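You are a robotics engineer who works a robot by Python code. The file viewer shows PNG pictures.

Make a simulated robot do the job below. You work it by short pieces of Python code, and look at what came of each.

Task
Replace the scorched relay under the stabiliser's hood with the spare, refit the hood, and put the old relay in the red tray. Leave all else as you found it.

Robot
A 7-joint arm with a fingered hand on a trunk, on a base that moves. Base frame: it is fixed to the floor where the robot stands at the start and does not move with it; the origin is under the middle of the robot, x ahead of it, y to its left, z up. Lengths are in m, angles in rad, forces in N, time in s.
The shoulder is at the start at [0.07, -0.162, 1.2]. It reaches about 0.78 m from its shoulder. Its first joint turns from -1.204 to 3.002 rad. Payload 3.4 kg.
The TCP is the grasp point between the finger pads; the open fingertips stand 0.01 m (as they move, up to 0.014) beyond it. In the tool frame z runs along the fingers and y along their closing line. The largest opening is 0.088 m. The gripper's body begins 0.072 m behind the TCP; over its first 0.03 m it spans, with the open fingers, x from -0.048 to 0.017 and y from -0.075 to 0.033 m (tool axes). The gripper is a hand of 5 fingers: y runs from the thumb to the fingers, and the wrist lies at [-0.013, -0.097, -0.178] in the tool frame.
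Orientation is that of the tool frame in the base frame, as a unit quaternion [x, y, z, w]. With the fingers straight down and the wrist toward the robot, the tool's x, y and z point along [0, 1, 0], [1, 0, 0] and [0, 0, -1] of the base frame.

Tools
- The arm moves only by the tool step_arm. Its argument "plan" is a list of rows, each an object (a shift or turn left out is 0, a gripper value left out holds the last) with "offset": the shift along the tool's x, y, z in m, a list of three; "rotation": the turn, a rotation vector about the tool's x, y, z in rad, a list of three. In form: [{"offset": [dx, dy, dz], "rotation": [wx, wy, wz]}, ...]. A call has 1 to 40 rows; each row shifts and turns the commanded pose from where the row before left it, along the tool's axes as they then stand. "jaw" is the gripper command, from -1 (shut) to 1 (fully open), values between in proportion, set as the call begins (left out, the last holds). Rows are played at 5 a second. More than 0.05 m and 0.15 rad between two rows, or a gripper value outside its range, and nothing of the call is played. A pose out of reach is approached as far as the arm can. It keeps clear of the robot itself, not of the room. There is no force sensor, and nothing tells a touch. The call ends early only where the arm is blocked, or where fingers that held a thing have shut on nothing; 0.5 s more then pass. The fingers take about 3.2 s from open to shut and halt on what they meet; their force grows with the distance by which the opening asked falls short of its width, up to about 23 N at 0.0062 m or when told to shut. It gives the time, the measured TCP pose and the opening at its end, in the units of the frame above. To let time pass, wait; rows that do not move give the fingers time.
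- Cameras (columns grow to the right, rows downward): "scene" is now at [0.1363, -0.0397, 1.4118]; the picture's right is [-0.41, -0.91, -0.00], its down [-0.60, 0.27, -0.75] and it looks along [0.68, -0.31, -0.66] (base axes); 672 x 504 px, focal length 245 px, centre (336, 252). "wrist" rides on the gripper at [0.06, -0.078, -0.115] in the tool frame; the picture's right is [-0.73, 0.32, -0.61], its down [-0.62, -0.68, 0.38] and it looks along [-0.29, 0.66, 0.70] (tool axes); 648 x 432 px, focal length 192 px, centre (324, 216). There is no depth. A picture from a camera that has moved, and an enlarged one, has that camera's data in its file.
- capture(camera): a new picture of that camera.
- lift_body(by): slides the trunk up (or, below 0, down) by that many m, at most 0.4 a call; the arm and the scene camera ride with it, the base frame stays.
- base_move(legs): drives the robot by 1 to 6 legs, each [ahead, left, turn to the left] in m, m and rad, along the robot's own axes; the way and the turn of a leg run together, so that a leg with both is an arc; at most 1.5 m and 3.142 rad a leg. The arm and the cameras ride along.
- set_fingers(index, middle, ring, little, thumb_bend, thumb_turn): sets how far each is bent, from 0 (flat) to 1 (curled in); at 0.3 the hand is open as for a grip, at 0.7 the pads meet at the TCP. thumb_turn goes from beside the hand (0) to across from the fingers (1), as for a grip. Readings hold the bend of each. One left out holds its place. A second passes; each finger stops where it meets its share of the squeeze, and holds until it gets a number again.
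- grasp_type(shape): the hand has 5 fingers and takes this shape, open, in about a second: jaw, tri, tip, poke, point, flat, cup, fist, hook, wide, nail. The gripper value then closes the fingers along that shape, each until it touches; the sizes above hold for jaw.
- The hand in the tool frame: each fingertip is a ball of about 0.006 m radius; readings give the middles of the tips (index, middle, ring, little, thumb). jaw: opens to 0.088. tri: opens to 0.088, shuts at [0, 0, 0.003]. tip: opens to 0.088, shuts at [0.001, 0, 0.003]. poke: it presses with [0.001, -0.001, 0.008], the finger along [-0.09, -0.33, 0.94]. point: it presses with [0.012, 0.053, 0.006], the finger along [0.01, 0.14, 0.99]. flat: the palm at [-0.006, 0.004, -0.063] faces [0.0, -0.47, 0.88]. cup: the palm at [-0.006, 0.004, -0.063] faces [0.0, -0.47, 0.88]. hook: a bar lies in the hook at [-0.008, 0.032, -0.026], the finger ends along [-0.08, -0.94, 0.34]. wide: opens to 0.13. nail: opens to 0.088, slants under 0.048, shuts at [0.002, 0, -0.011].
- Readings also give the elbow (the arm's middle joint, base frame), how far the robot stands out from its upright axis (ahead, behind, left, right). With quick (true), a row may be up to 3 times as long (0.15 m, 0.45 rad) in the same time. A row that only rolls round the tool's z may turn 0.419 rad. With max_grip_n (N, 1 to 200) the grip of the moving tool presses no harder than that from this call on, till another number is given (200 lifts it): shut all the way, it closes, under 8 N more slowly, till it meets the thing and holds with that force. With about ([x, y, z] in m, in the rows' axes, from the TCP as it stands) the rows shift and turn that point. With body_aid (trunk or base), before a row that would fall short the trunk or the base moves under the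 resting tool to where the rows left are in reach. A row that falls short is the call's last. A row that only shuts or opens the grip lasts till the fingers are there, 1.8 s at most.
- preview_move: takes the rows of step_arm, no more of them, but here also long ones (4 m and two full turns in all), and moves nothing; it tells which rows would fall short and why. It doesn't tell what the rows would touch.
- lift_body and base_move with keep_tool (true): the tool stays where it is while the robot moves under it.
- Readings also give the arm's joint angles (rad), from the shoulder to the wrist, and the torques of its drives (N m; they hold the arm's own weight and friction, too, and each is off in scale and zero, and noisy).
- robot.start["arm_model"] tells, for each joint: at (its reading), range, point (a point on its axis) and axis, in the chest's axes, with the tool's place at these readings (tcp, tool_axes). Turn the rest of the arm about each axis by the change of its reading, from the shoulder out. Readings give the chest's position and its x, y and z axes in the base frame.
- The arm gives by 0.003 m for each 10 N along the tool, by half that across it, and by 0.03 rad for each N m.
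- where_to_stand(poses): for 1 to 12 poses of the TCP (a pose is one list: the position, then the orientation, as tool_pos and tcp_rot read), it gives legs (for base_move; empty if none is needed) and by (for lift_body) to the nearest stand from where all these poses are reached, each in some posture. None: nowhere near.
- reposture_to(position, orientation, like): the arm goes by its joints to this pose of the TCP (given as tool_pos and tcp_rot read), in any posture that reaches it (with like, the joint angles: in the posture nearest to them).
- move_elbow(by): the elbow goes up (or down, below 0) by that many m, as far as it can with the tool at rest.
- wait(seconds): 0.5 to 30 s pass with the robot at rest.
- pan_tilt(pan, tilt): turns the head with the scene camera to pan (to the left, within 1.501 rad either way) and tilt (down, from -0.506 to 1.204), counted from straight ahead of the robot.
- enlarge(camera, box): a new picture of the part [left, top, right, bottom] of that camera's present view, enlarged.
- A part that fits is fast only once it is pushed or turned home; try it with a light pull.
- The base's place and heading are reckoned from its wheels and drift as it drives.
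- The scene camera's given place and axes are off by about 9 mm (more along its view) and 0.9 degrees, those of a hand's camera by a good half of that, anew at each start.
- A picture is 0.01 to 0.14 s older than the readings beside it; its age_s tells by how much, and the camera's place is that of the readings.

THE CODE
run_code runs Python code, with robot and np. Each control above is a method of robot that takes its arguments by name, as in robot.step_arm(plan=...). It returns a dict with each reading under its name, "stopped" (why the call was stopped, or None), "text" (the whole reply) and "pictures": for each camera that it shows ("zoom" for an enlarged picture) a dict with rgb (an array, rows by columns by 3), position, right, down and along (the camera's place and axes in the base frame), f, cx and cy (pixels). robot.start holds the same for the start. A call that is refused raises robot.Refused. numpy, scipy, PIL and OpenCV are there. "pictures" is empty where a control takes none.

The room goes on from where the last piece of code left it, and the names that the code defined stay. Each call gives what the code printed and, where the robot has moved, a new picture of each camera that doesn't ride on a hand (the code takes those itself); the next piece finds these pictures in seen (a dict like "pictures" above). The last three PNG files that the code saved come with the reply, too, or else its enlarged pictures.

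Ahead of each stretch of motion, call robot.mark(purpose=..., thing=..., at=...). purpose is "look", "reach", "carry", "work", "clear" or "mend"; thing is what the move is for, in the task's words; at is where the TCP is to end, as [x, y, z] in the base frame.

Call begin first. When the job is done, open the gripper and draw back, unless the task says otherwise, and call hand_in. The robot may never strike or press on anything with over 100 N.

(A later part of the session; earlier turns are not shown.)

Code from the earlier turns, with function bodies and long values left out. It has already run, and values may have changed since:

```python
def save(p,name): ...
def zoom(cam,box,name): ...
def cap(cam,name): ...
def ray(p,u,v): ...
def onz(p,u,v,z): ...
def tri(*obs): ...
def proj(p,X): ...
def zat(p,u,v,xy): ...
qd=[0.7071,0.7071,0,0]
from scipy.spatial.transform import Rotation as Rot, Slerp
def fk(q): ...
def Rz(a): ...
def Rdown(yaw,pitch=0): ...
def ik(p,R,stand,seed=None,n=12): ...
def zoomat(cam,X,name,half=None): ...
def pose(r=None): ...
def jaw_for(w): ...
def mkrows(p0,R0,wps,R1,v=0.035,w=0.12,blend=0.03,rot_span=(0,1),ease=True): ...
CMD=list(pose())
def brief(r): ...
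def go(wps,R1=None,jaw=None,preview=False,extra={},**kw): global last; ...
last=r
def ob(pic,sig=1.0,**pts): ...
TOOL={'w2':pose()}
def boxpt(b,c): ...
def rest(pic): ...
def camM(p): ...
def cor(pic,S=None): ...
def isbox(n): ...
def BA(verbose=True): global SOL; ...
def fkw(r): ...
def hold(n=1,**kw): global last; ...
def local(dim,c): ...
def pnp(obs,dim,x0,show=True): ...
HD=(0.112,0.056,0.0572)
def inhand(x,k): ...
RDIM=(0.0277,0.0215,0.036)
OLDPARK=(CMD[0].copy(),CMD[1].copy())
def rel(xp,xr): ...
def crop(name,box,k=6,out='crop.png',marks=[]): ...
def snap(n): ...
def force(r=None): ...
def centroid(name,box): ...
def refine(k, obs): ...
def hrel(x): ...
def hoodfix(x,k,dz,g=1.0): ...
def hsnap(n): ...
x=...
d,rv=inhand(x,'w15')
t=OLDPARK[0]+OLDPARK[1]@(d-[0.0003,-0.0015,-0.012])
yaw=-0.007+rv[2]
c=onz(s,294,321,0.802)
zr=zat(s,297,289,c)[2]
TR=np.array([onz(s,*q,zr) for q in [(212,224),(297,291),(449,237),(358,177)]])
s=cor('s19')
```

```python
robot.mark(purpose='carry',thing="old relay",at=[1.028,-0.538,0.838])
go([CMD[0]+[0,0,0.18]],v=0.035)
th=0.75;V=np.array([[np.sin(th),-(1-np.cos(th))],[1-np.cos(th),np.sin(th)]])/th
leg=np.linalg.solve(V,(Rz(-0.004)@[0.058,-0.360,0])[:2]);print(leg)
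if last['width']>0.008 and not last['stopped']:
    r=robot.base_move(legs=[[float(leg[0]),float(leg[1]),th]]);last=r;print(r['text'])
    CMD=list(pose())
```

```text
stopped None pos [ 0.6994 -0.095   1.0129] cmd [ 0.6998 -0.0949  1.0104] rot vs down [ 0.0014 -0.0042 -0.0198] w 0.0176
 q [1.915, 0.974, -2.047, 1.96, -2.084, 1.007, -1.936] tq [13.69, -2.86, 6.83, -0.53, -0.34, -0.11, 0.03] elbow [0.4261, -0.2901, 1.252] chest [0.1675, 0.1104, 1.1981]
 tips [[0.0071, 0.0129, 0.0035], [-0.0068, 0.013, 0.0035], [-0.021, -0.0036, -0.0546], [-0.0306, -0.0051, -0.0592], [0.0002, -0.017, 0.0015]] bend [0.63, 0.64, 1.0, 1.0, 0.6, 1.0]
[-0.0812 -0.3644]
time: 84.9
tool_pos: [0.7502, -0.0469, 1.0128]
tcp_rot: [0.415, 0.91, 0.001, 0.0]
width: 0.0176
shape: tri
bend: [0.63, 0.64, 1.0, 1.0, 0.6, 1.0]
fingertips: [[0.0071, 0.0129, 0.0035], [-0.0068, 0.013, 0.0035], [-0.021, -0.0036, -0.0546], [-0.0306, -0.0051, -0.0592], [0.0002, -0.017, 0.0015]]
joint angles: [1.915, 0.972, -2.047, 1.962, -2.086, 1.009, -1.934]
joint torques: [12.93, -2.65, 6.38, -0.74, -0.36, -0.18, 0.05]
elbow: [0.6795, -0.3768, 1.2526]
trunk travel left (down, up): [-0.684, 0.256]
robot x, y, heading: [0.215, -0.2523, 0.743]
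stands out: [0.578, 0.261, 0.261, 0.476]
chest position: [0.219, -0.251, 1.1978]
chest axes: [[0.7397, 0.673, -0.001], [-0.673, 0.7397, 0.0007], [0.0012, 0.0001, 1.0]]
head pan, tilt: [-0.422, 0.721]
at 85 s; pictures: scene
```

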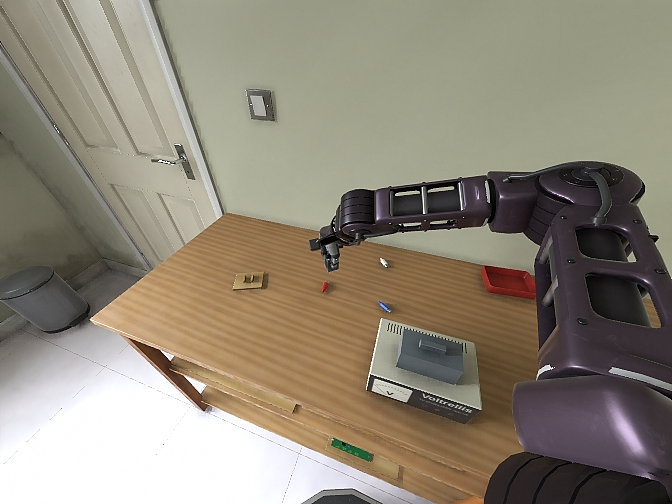

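```python
cap('scene','s37');cap('wrist','w37');TOOL['w37']=pose()
zoom('scene',[372,312,484,396],'s37a')
zoom('scene',[450,238,562,322],'s37c')
zoom('wrist',[255,220,363,292],'w37a')
```

```text
at 85 s; pictures: s37a.png, s37c.png, w37a.png
```

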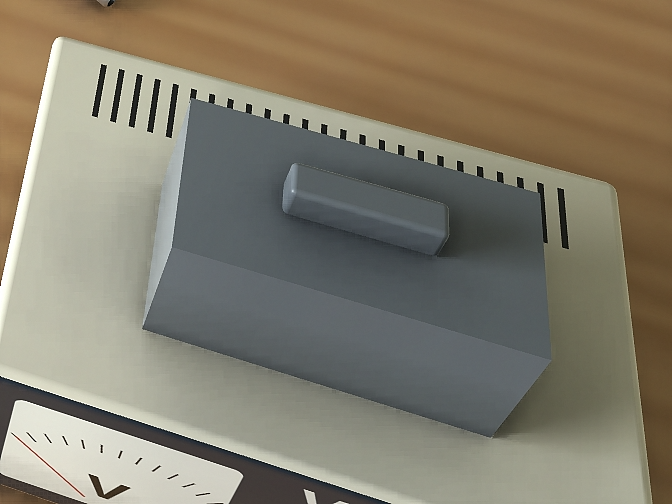

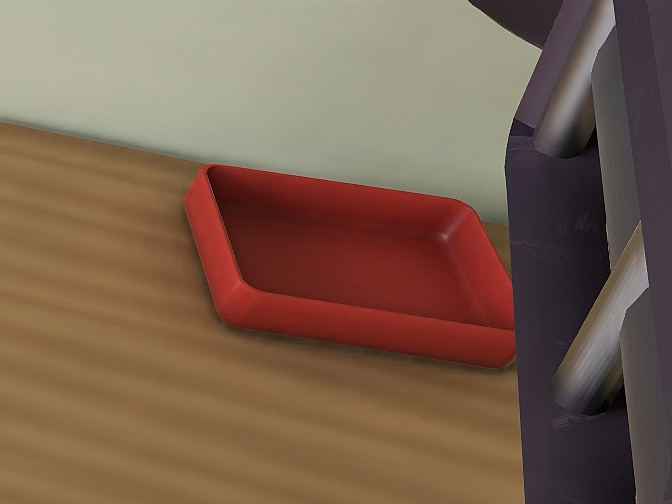

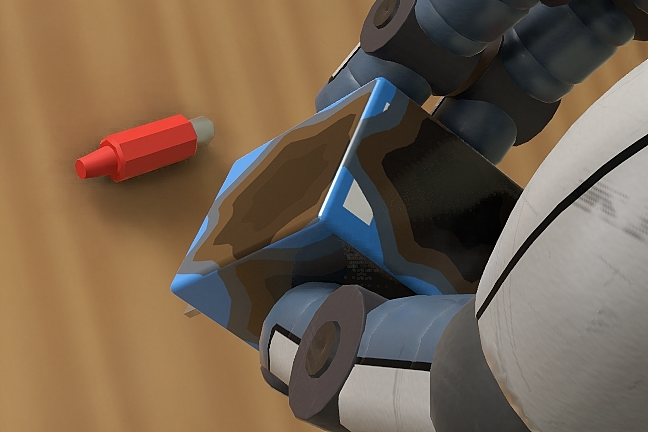

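```python
x=pnp([('s37a','FLt',(173,248)),('s37a','FRt',(551,360)),('s37a','BLt',(191,98)),('s37a','BRt',(539,193)),('s37a','FLb',(142,328)),('s37a','FRb',(494,437))],HD,[0.636,-0.285,0.954])
s=cor('s37c');c=onz(s,222,326,0.802);zr=zat(s,243,289,c)[2];print(c,zr)
TR=np.array([onz(s,*q,0.829) for q in [(202,162),(243,289),(470,200)]]);print(TR,(TR[1]+TR[2])/2)
print('wall',onz(s,0,122,0.802),onz(s,505,226,0.802))
xr=pnp([('w37a','FLt',(319,220)),('w37a','BLt',(380,75)),('w37a','FLb',(168,290)),('w37a','BLb',(235,163))],RDIM,[0.75,-0.047,1.02,0,0,0.72]);print(inhand(xr,'w37'))
stand=(0.218,-0.251,0.739,1.10)
for tgt in [(1.026,-0.535,0.838),(1.022,-0.525,0.838)]:
  for cz in (1.10,1.08):
    for pit in (0.12,0.16,0.2):
        q,e,el=ik(tgt,Rdown(-0.42,pit),stand[:3]+(cz,),seed=np.array([1.4,1.2,-1.7,0.5,-2.0,0.7,-2.4]),n=1);print(tgt,cz,pit,q.round(2),round(e,4),el.round(3))
go([[0.93,-0.30,1.0],[1.022,-0.53,0.975]],Rdown(-0.42,0.17),v=0.04,blend=0.12,preview=True)
```

```text
top centre [ 0.6349 -0.2888  0.9534] rot [-0.007  -0.0042 -0.0054] rms 1.0 sd [0.0006 0.0003 0.001  0.005  0.0056 0.0035]
[ 0.98   -0.4871  0.802 ] 0.830627564348771
[[ 1.0794 -0.4795  0.829 ]
 [ 0.9822 -0.4873  0.829 ]
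 [ 1.0924 -0.6166  0.829 ]] [ 1.0373 -0.5519  0.829 ]
wall [ 1.1139 -0.3804  0.802 ] [ 1.1099 -0.6505  0.802 ]
top centre [ 0.7488 -0.0472  1.0259] rot [-0.0141  0.0116  0.7303] rms 0.64 sd [0.0005 0.0001 0.0007 0.0038 0.0046 0.0063]
(array([ 0.0007, -0.0012, -0.0131]), array([-0.0098,  0.0173,  0.0153]))
(1.026, -0.535, 0.838) 1.1 0.12 [ 1.21  1.17 -1.48  0.3  -1.69  0.64 -2.69] 0.004 [ 0.664 -0.432  1.051]
(1.026, -0.535, 0.838) 1.1 0.16 [ 1.2   1.25 -1.53  0.49 -1.82  0.6  -2.48] 0.0007 [ 0.655 -0.455  1.056]
(1.026, -0.535, 0.838) 1.1 0.2 [ 1.18  1.29 -1.55  0.6  -1.94  0.58 -2.33] 0.0003 [ 0.649 -0.467  1.059]
(1.026, -0.535, 0.838) 1.08 0.12 [ 1.28  1.23 -1.52  0.42 -1.76  0.69 -2.61] 0.0012 [ 0.659 -0.448  1.045]
(1.026, -0.535, 0.838) 1.08 0.16 [ 1.27  1.29 -1.54  0.56 -1.87  0.66 -2.46] 0.0004 [ 0.652 -0.464  1.047]
(1.026, -0.535, 0.838) 1.08 0.2 [ 1.25  1.33 -1.55  0.65 -1.98  0.63 -2.32] 0.0002 [ 0.646 -0.475  1.049]
(1.022, -0.525, 0.838) 1.1 0.12 [ 1.22  1.25 -1.53  0.52 -1.82  0.66 -2.48] 0.0006 [ 0.655 -0.455  1.059]
(1.022, -0.525, 0.838) 1.1 0.16 [ 1.2   1.3  -1.54  0.62 -1.93  0.63 -2.34] 0.0002 [ 0.649 -0.467  1.061]
(1.022, -0.525, 0.838) 1.1 0.2 [ 1.18  1.33 -1.54  0.7  -2.04  0.61 -2.21] 0.0001 [ 0.645 -0.476  1.063]
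(1.022, -0.525, 0.838) 1.08 0.12 [ 1.29  1.29 -1.55  0.58 -1.87  0.71 -2.46] 0.0004 [ 0.652 -0.463  1.05 ]
(1.022, -0.525, 0.838) 1.08 0.16 [ 1.27  1.33 -1.54  0.67 -1.96  0.68 -2.34] 0.0002 [ 0.647 -0.474  1.051]
(1.022, -0.525, 0.838) 1.08 0.2 [ 1.24  1.36 -1.53  0.75 -2.06  0.66 -2.23] 0.0001 [ 0.642 -0.483  1.051]
19 every row is in reach
fingertips at the last pose, as now bent (base frame): [[1.038, -0.53, 0.974], [1.032, -0.543, 0.974], [1.002, -0.545, 1.028], [0.997, -0.553, 1.032], [1.008, -0.524, 0.97]]
at 85 s; pictures: scene
```

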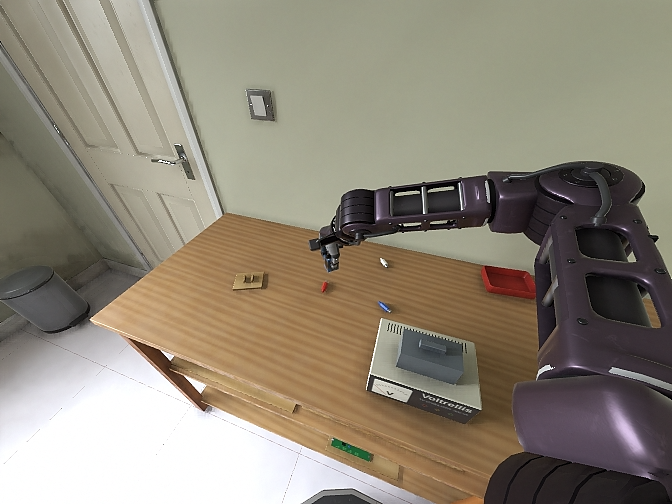

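```python
robot.mark(purpose='carry',thing="old relay",at=[1.023,-0.528,0.838])
rows=mkrows(CMD[0],CMD[1],[[0.93,-0.30,1.0],[1.023,-0.528,0.975]],Rdown(-0.42,0.13),v=0.04,blend=0.12)
pv=robot.preview_move(plan=rows)['text'];print(pv)
if pv.startswith('every row'):
    go([[0.93,-0.30,1.0],[1.023,-0.528,0.975]],Rdown(-0.42,0.13),v=0.04,blend=0.12)
    cap('scene','s38');cap('wrist','w38');TOOL['w38']=pose()
    zoom('wrist',[190,215,370,335],'w38a')
```

```text
every row is in reach
fingertips at the last pose, as now bent (base frame): [[1.039, -0.528, 0.973], [1.033, -0.541, 0.973], [1.005, -0.544, 1.028], [1.0, -0.552, 1.032], [1.009, -0.522, 0.97]]
stopped None pos [ 1.0244 -0.5295  0.973 ] cmd [ 1.023 -0.528  0.975] rot vs down [-0.0242 -0.1325 -0.4147] w 0.0176
 q [1.641, 1.33, -2.051, 0.679, -1.752, 0.67, -2.381] tq [9.13, -1.21, 3.69, -1.19, -0.29, -0.27, 0.08] elbow [0.6479, -0.4773, 1.1928] chest [0.2208, -0.2541, 1.1984]
 tips [[0.0071, 0.0129, 0.0035], [-0.0068, 0.013, 0.0035], [-0.021, -0.0036, -0.0546], [-0.0306, -0.0051, -0.0592], [0.0002, -0.017, 0.0015]] bend [0.63, 0.64, 1.0, 1.0, 0.6, 1.0]
at 90 s; pictures: scene, s38.png, w38.png, w38a.png
```

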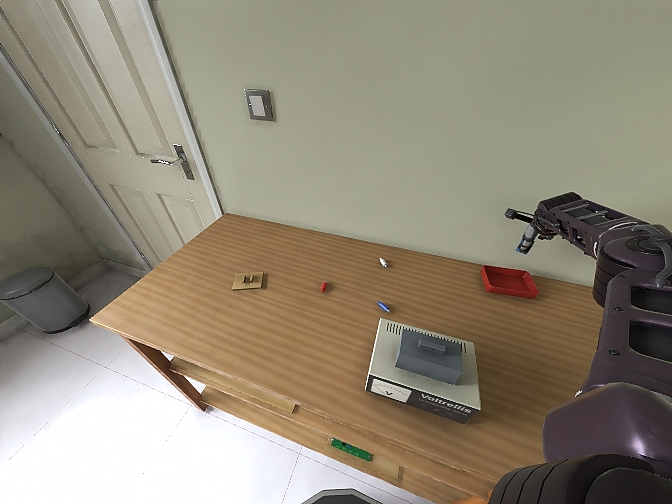

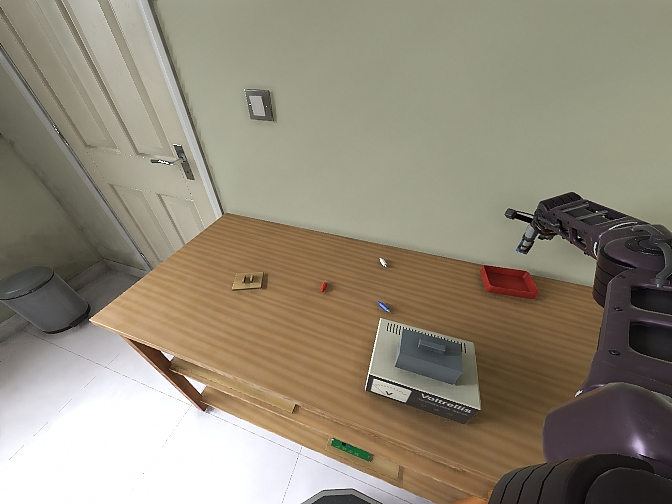

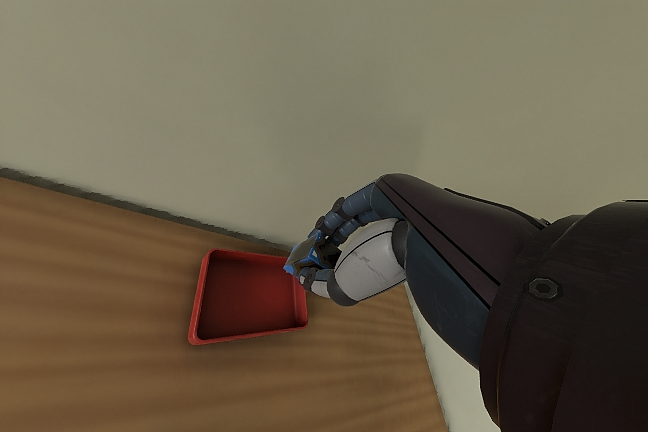

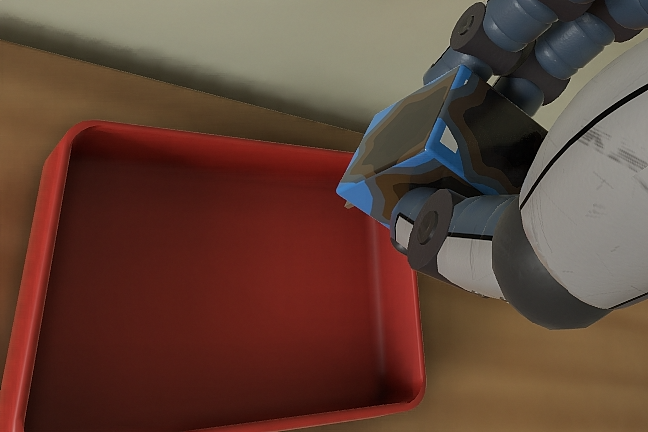

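```python
w=cor('w38');T=np.array([onz(w,*q,0.829) for q in [(211,248),(196,341),(308,326)]]);print(T)
if abs(T[1][0]-0.983)<0.012 and abs(T[1][1]+0.487)<0.012:
    r=robot.lift_body(by=-0.118);last=r;CMD[0]=CMD[0]+[0,0,-0.118];brief(r)
    cap('scene','s39');cap('wrist','w39');TOOL['w39']=pose()
    zoom('wrist',[170,180,386,324],'w39a')
    zoomat('scene',[1.03,-0.54,0.83],'s39a')
```

```text
[[ 1.0781 -0.4787  0.829 ]
 [ 0.9811 -0.488   0.829 ]
 [ 0.9931 -0.6236  0.829 ]]
stopped None pos [ 1.0239 -0.5305  0.856 ] cmd [ 1.023 -0.528  0.857] rot vs down [-0.0242 -0.1325 -0.4147] w 0.0176
 q [1.679, 1.328, -2.112, 0.679, -1.73, 0.661, -2.379] tq [8.42, -3.21, 3.42, -1.2, -0.17, -0.33, 0.13] elbow [0.6486, -0.477, 1.0735] chest [0.2202, -0.2545, 1.0787]
 tips [[0.0071, 0.0129, 0.0035], [-0.0068, 0.013, 0.0035], [-0.021, -0.0036, -0.0546], [-0.0306, -0.0051, -0.0592], [0.0002, -0.017, 0.0015]] bend [0.63, 0.64, 1.0, 1.0, 0.6, 1.0]
at 92 s; pictures: scene, w39.png, w39a.png, s39a.png
```

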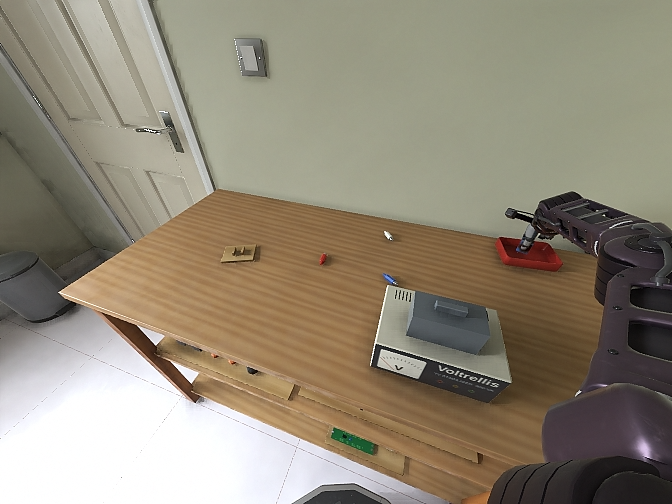

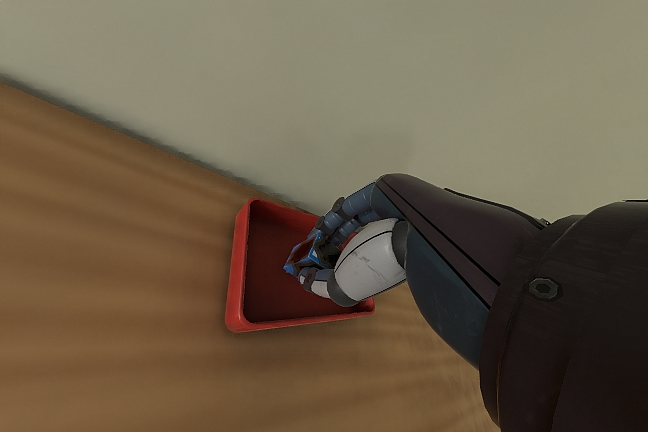

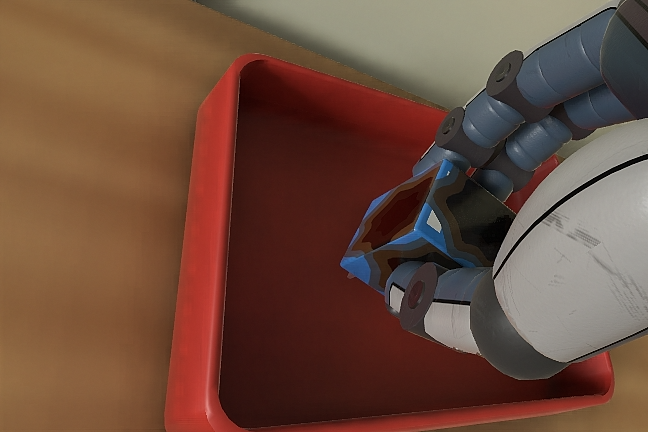

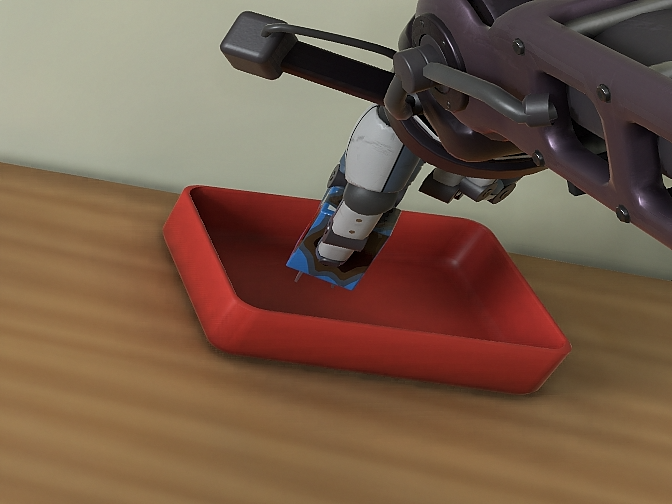

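```python
TQ0=np.array(last['joint torques'])
tgt=[1.022,-0.527,0.8385]
for pit in (0.07,0.09,0.11,0.13):
    rows=mkrows(CMD[0],CMD[1],[tgt,np.array(tgt)-[0,0,0.004]],Rdown(-0.42,pit),v=0.006)
    pv=robot.preview_move(plan=rows)['text'];print(pit,pv[:120])
    if pv.startswith('every row'):break
go([tgt],Rdown(-0.42,pit),v=0.005)
force()
cap('scene','s40');cap('wrist','w40');TOOL['w40']=pose()
zoom('wrist',[255,220,363,292],'w40a')
zoomat('scene',[1.03,-0.54,0.83],'s40a')
```

```text
0.07 every row is in reach
fingertips at the last pose, as now bent (base frame): [[1.037, -0.528, 0.831], [1.031, -0.541, 0.
stopped None pos [ 1.021  -0.5295  0.8379] cmd [ 1.022  -0.527   0.8385] rot vs down [-0.0128 -0.0698 -0.4174] w 0.017
 q [1.527, 1.241, -2.046, 0.487, -1.48, 0.668, -2.581] tq [8.47, -0.09, 2.49, -1.29, -0.03, -0.23, 0.07] elbow [0.6621, -0.4494, 1.0605] chest [0.2201, -0.2542, 1.0788]
 tips [[0.0072, 0.0131, 0.004], [-0.0068, 0.013, 0.0035], [-0.021, -0.0036, -0.0546], [-0.0306, -0.0051, -0.0592], [0.0002, -0.017, 0.0015]] bend [0.63, 0.64, 1.0, 1.0, 0.6, 1.0]
force on world [-1.1  0.3  0.3]
at 93 s; pictures: scene, w40.png, w40a.png, s40a.png
```

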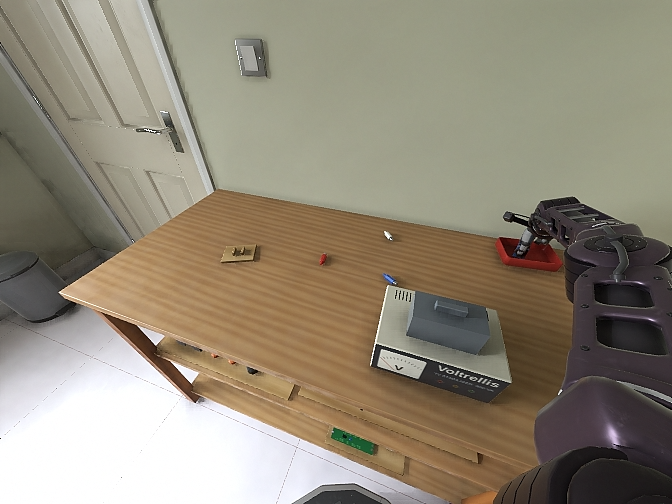

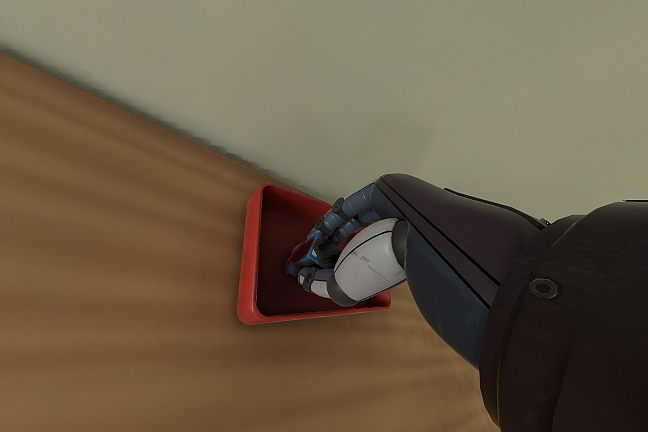

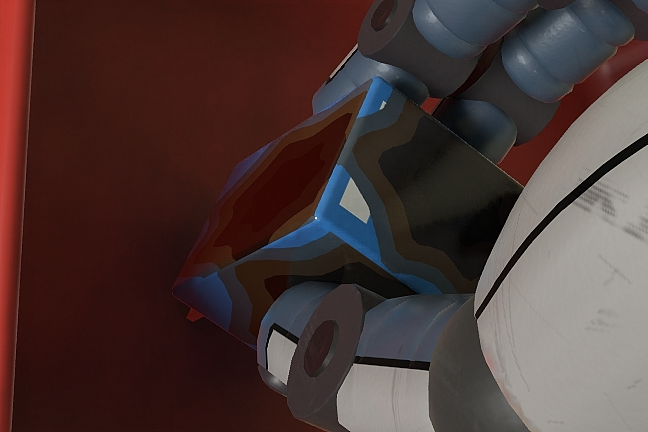

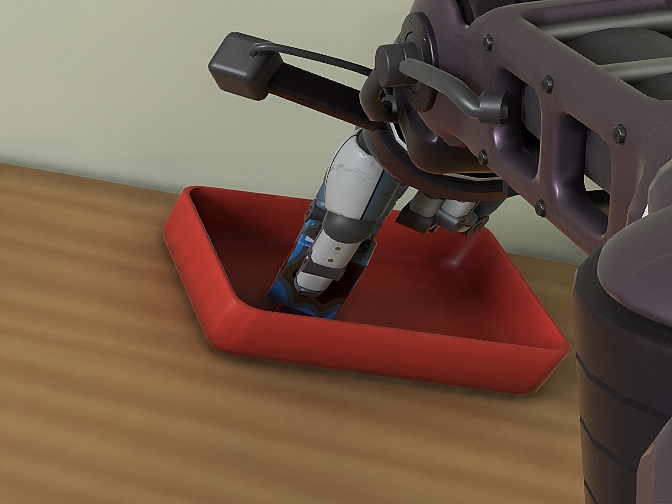

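```python
TQ0=np.array(last['joint torques'])
go([CMD[0]+[0,0,-0.002]],v=0.002)
force()
cap('wrist','w41');TOOL['w41']=pose()
zoom('wrist',[255,220,363,292],'w41a')
zoomat('scene',[1.03,-0.54,0.83],'s41a')
```

```text
stopped None pos [ 1.021  -0.5287  0.8378] cmd [ 1.022  -0.527   0.8365] rot vs down [-0.0143 -0.0713 -0.419 ] w 0.017
 q [1.52, 1.241, -2.044, 0.483, -1.475, 0.665, -2.585] tq [7.65, -0.12, 2.52, -1.11, 0.02, -0.07, -0.02] elbow [0.662, -0.4492, 1.0607] chest [0.2197, -0.2543, 1.0788]
 tips [[0.0072, 0.0131, 0.004], [-0.0068, 0.013, 0.0035], [-0.021, -0.0036, -0.0546], [-0.0306, -0.0051, -0.0592], [0.0002, -0.017, 0.0015]] bend [0.63, 0.64, 1.0, 1.0, 0.6, 1.0]
force on world [ 0.  -0.2 -1.9]
at 94 s; pictures: scene, w41.png, w41a.png, s41a.png
```

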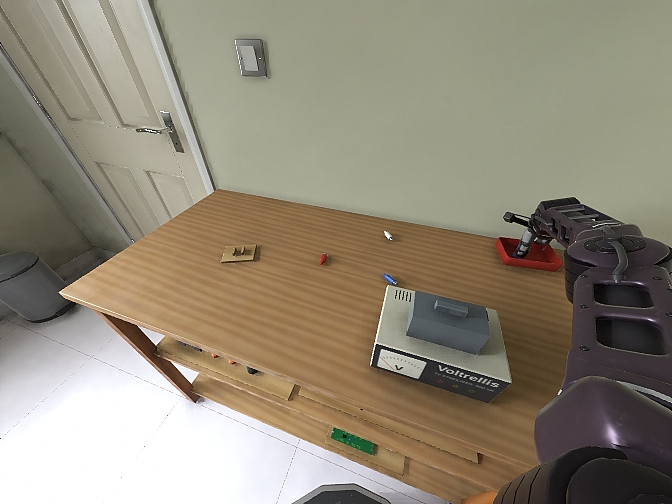

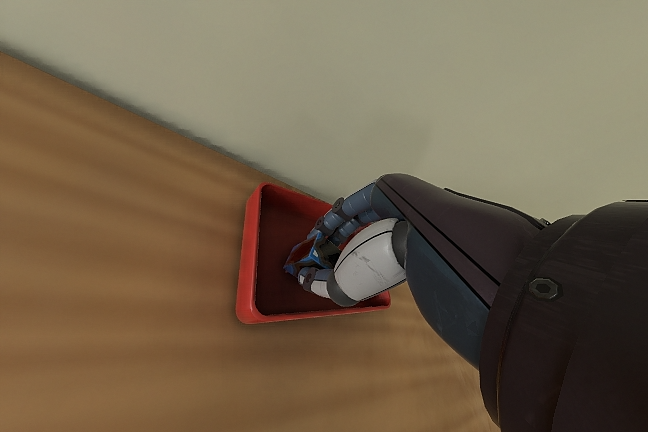

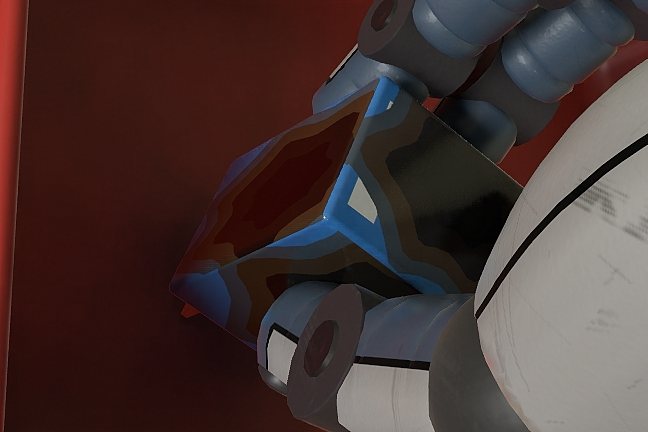

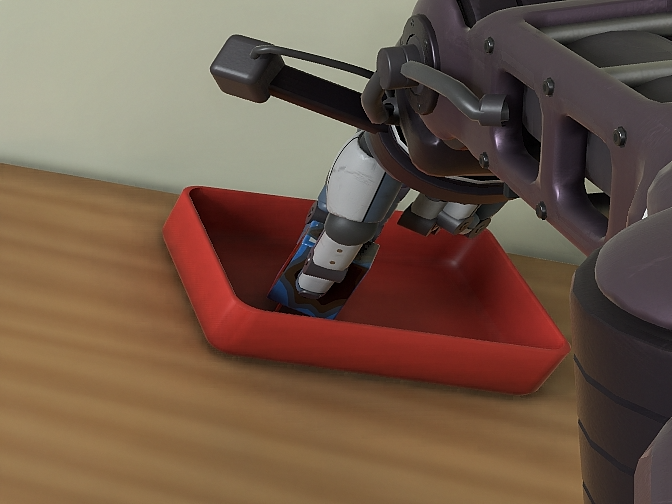

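```python
robot.mark(purpose='clear',thing="old relay",at=[0.93,-0.49,1.03])
hold(1,jaw=jaw_for(0.04))
cap('wrist','w42');TOOL['w42']=pose()
zoom('wrist',[235,210,397,318],'w42a')
zoomat('scene',[1.03,-0.54,0.83],'s42a')
go([CMD[0]+[-0.002,0.001,0.07],[0.94,-0.50,1.02]],v=0.03,preview=True)
```

```text
stopped None pos [ 1.0222 -0.5296  0.8349] cmd [ 1.022  -0.527   0.8365] rot vs down [-0.0128 -0.0698 -0.4174] w 0.0398
 q [1.518, 1.241, -2.046, 0.485, -1.475, 0.663, -2.581] tq [8.89, 1.02, 2.76, -1.39, -0.22, -0.37, 0.1] elbow [0.662, -0.4492, 1.0607] chest [0.2204, -0.2544, 1.0787]
 tips [[0.0071, 0.0263, 0.0033], [-0.0068, 0.0265, 0.0024], [-0.021, -0.006, -0.0481], [-0.0309, -0.0057, -0.0534], [0.0002, -0.0275, 0.0024]] bend [0.51, 0.52, 0.96, 0.97, 0.52, 1.0]
10 every row is in reach
fingertips at the last pose, as now bent (base frame): [[0.967, -0.507, 1.016], [0.961, -0.52, 1.017], [0.923, -0.518, 1.066], [0.918, -0.527, 1.071], [0.916, -0.492, 1.013]]
at 95 s; pictures: scene, w42.png, w42a.png, s42a.png
```

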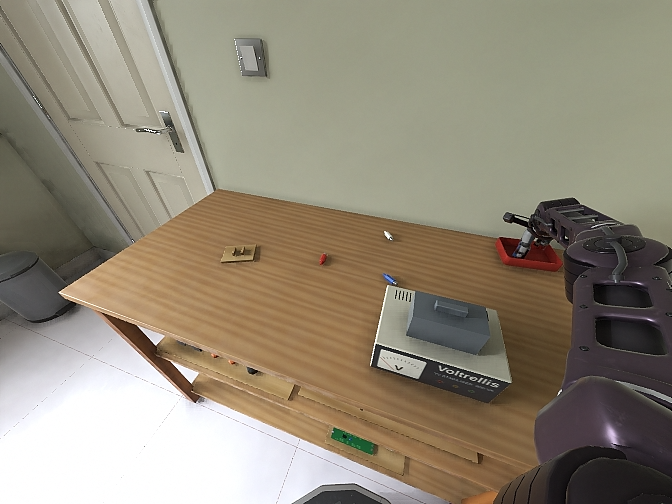

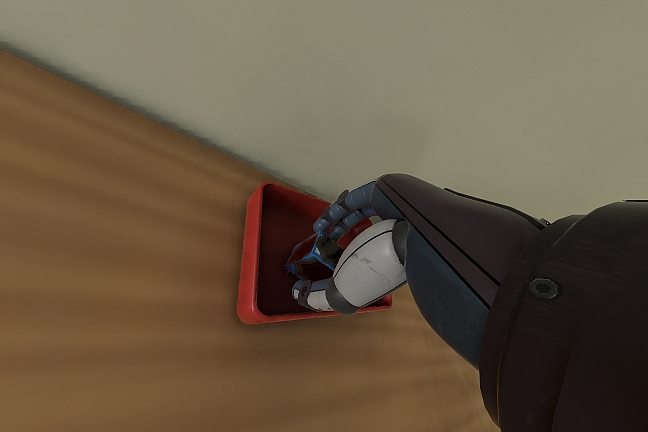

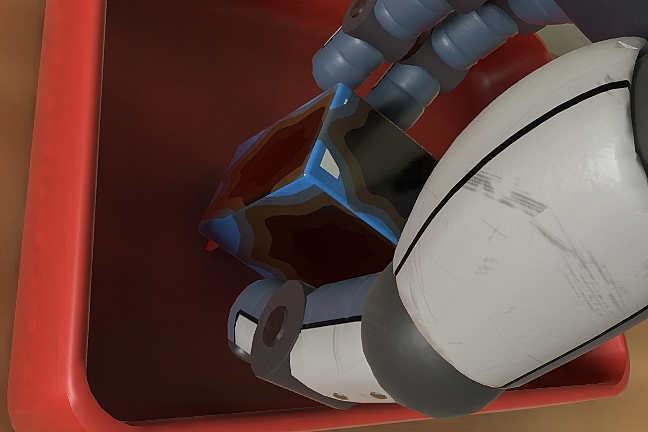

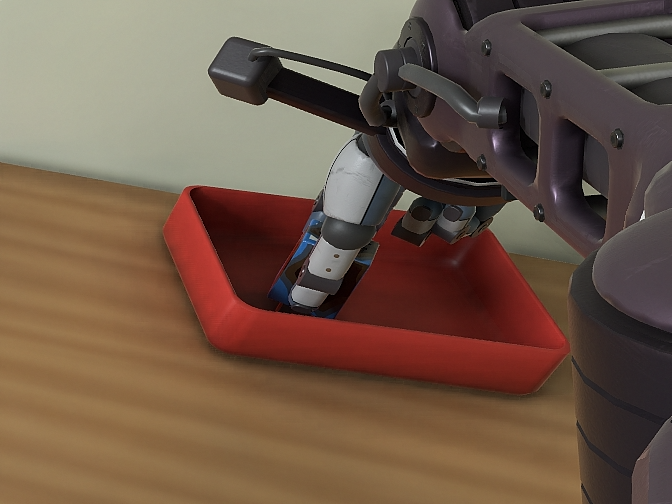

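```python
robot.mark(purpose='clear',thing="old relay",at=[0.88,-0.45,1.06])
r=robot.lift_body(by=0.12);last=r;CMD[0]=CMD[0]+[0,0,0.12];brief(r)
go([[0.88,-0.45,1.06]],jaw=1,v=0.03)
cap('scene','s43');cap('wrist','w43')
zoomat('scene',[1.03,-0.54,0.83],'s43a')
zoomat('scene',[0.64,-0.285,0.89],'s43b',half=72)
zoom('scene',[215,225,415,335],'s43c')
```

```text
stopped None pos [ 1.0229 -0.529   0.9546] cmd [ 1.022  -0.527   0.9565] rot vs down [-0.0128 -0.0698 -0.4174] w 0.0398
 q [1.525, 1.241, -2.059, 0.492, -1.473, 0.66, -2.574] tq [10.36, 1.45, 3.15, -1.85, -0.26, -0.25, 0.05] elbow [0.662, -0.4524, 1.1792] chest [0.2217, -0.2535, 1.1994]
 tips [[0.0071, 0.0263, 0.0033], [-0.0068, 0.0265, 0.0024], [-0.0212, -0.0059, -0.0461], [-0.0305, -0.0074, -0.0518], [0.0002, -0.0275, 0.0024]] bend [0.51, 0.52, 0.95, 0.96, 0.52, 1.0]
stopped None pos [ 0.8798 -0.4526  1.057 ] cmd [ 0.88 -0.45  1.06] rot vs down [-0.0128 -0.0727 -0.419 ] w 0.0802
 q [1.71, 1.761, -1.58, 1.773, -2.232, 1.41, -1.963] tq [3.9, -3.16, 6.75, 0.54, -0.47, -0.12, -0.01] elbow [0.5639, -0.5712, 1.1968] chest [0.2209, -0.2548, 1.2009]
 tips [[0.0069, 0.0489, 0.0013], [-0.007, 0.0498, 0.0031], [-0.0212, -0.0059, -0.0461], [-0.0305, -0.0074, -0.0518], [0.0003, -0.0514, 0.0009]] bend [0.31, 0.3, 0.95, 0.96, 0.35, 0.97]
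at 105 s; pictures: scene, s43a.png, s43b.png, s43c.png
```

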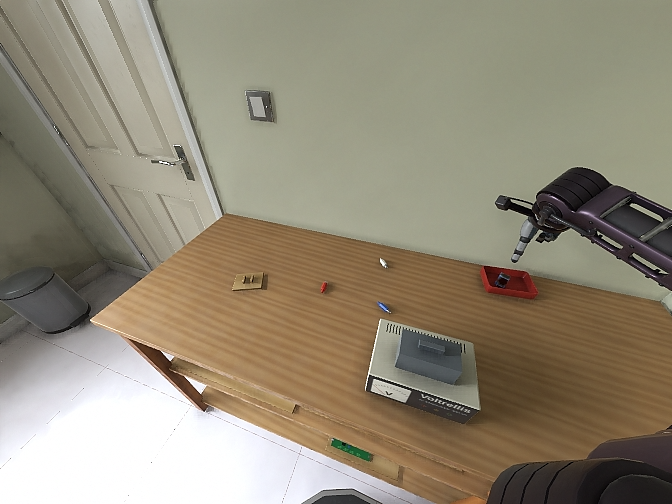

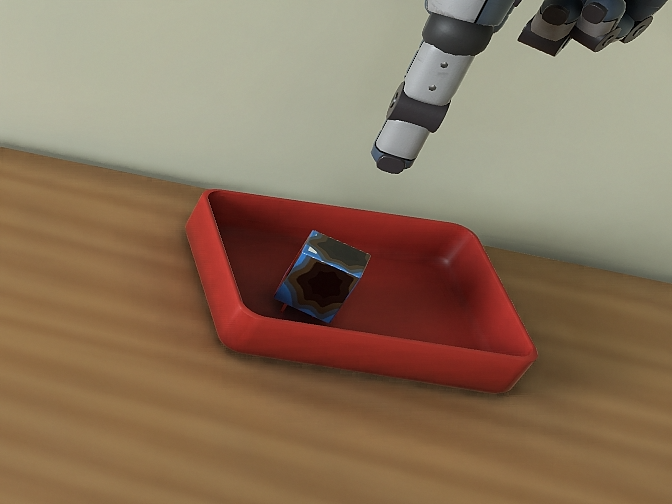

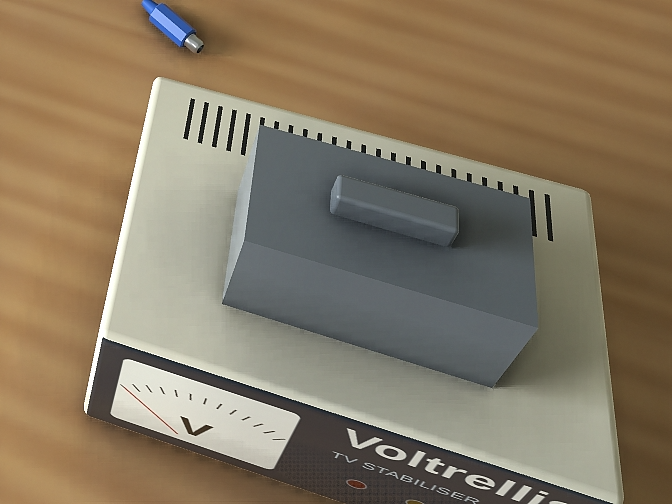

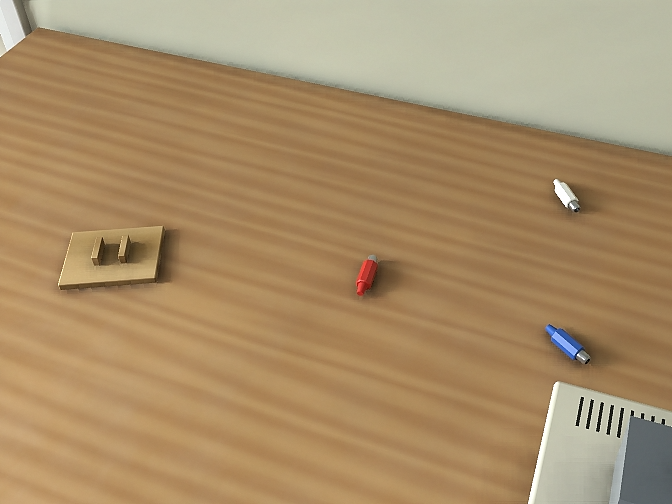

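Request:
hand_in()

```text
Handed in.
```

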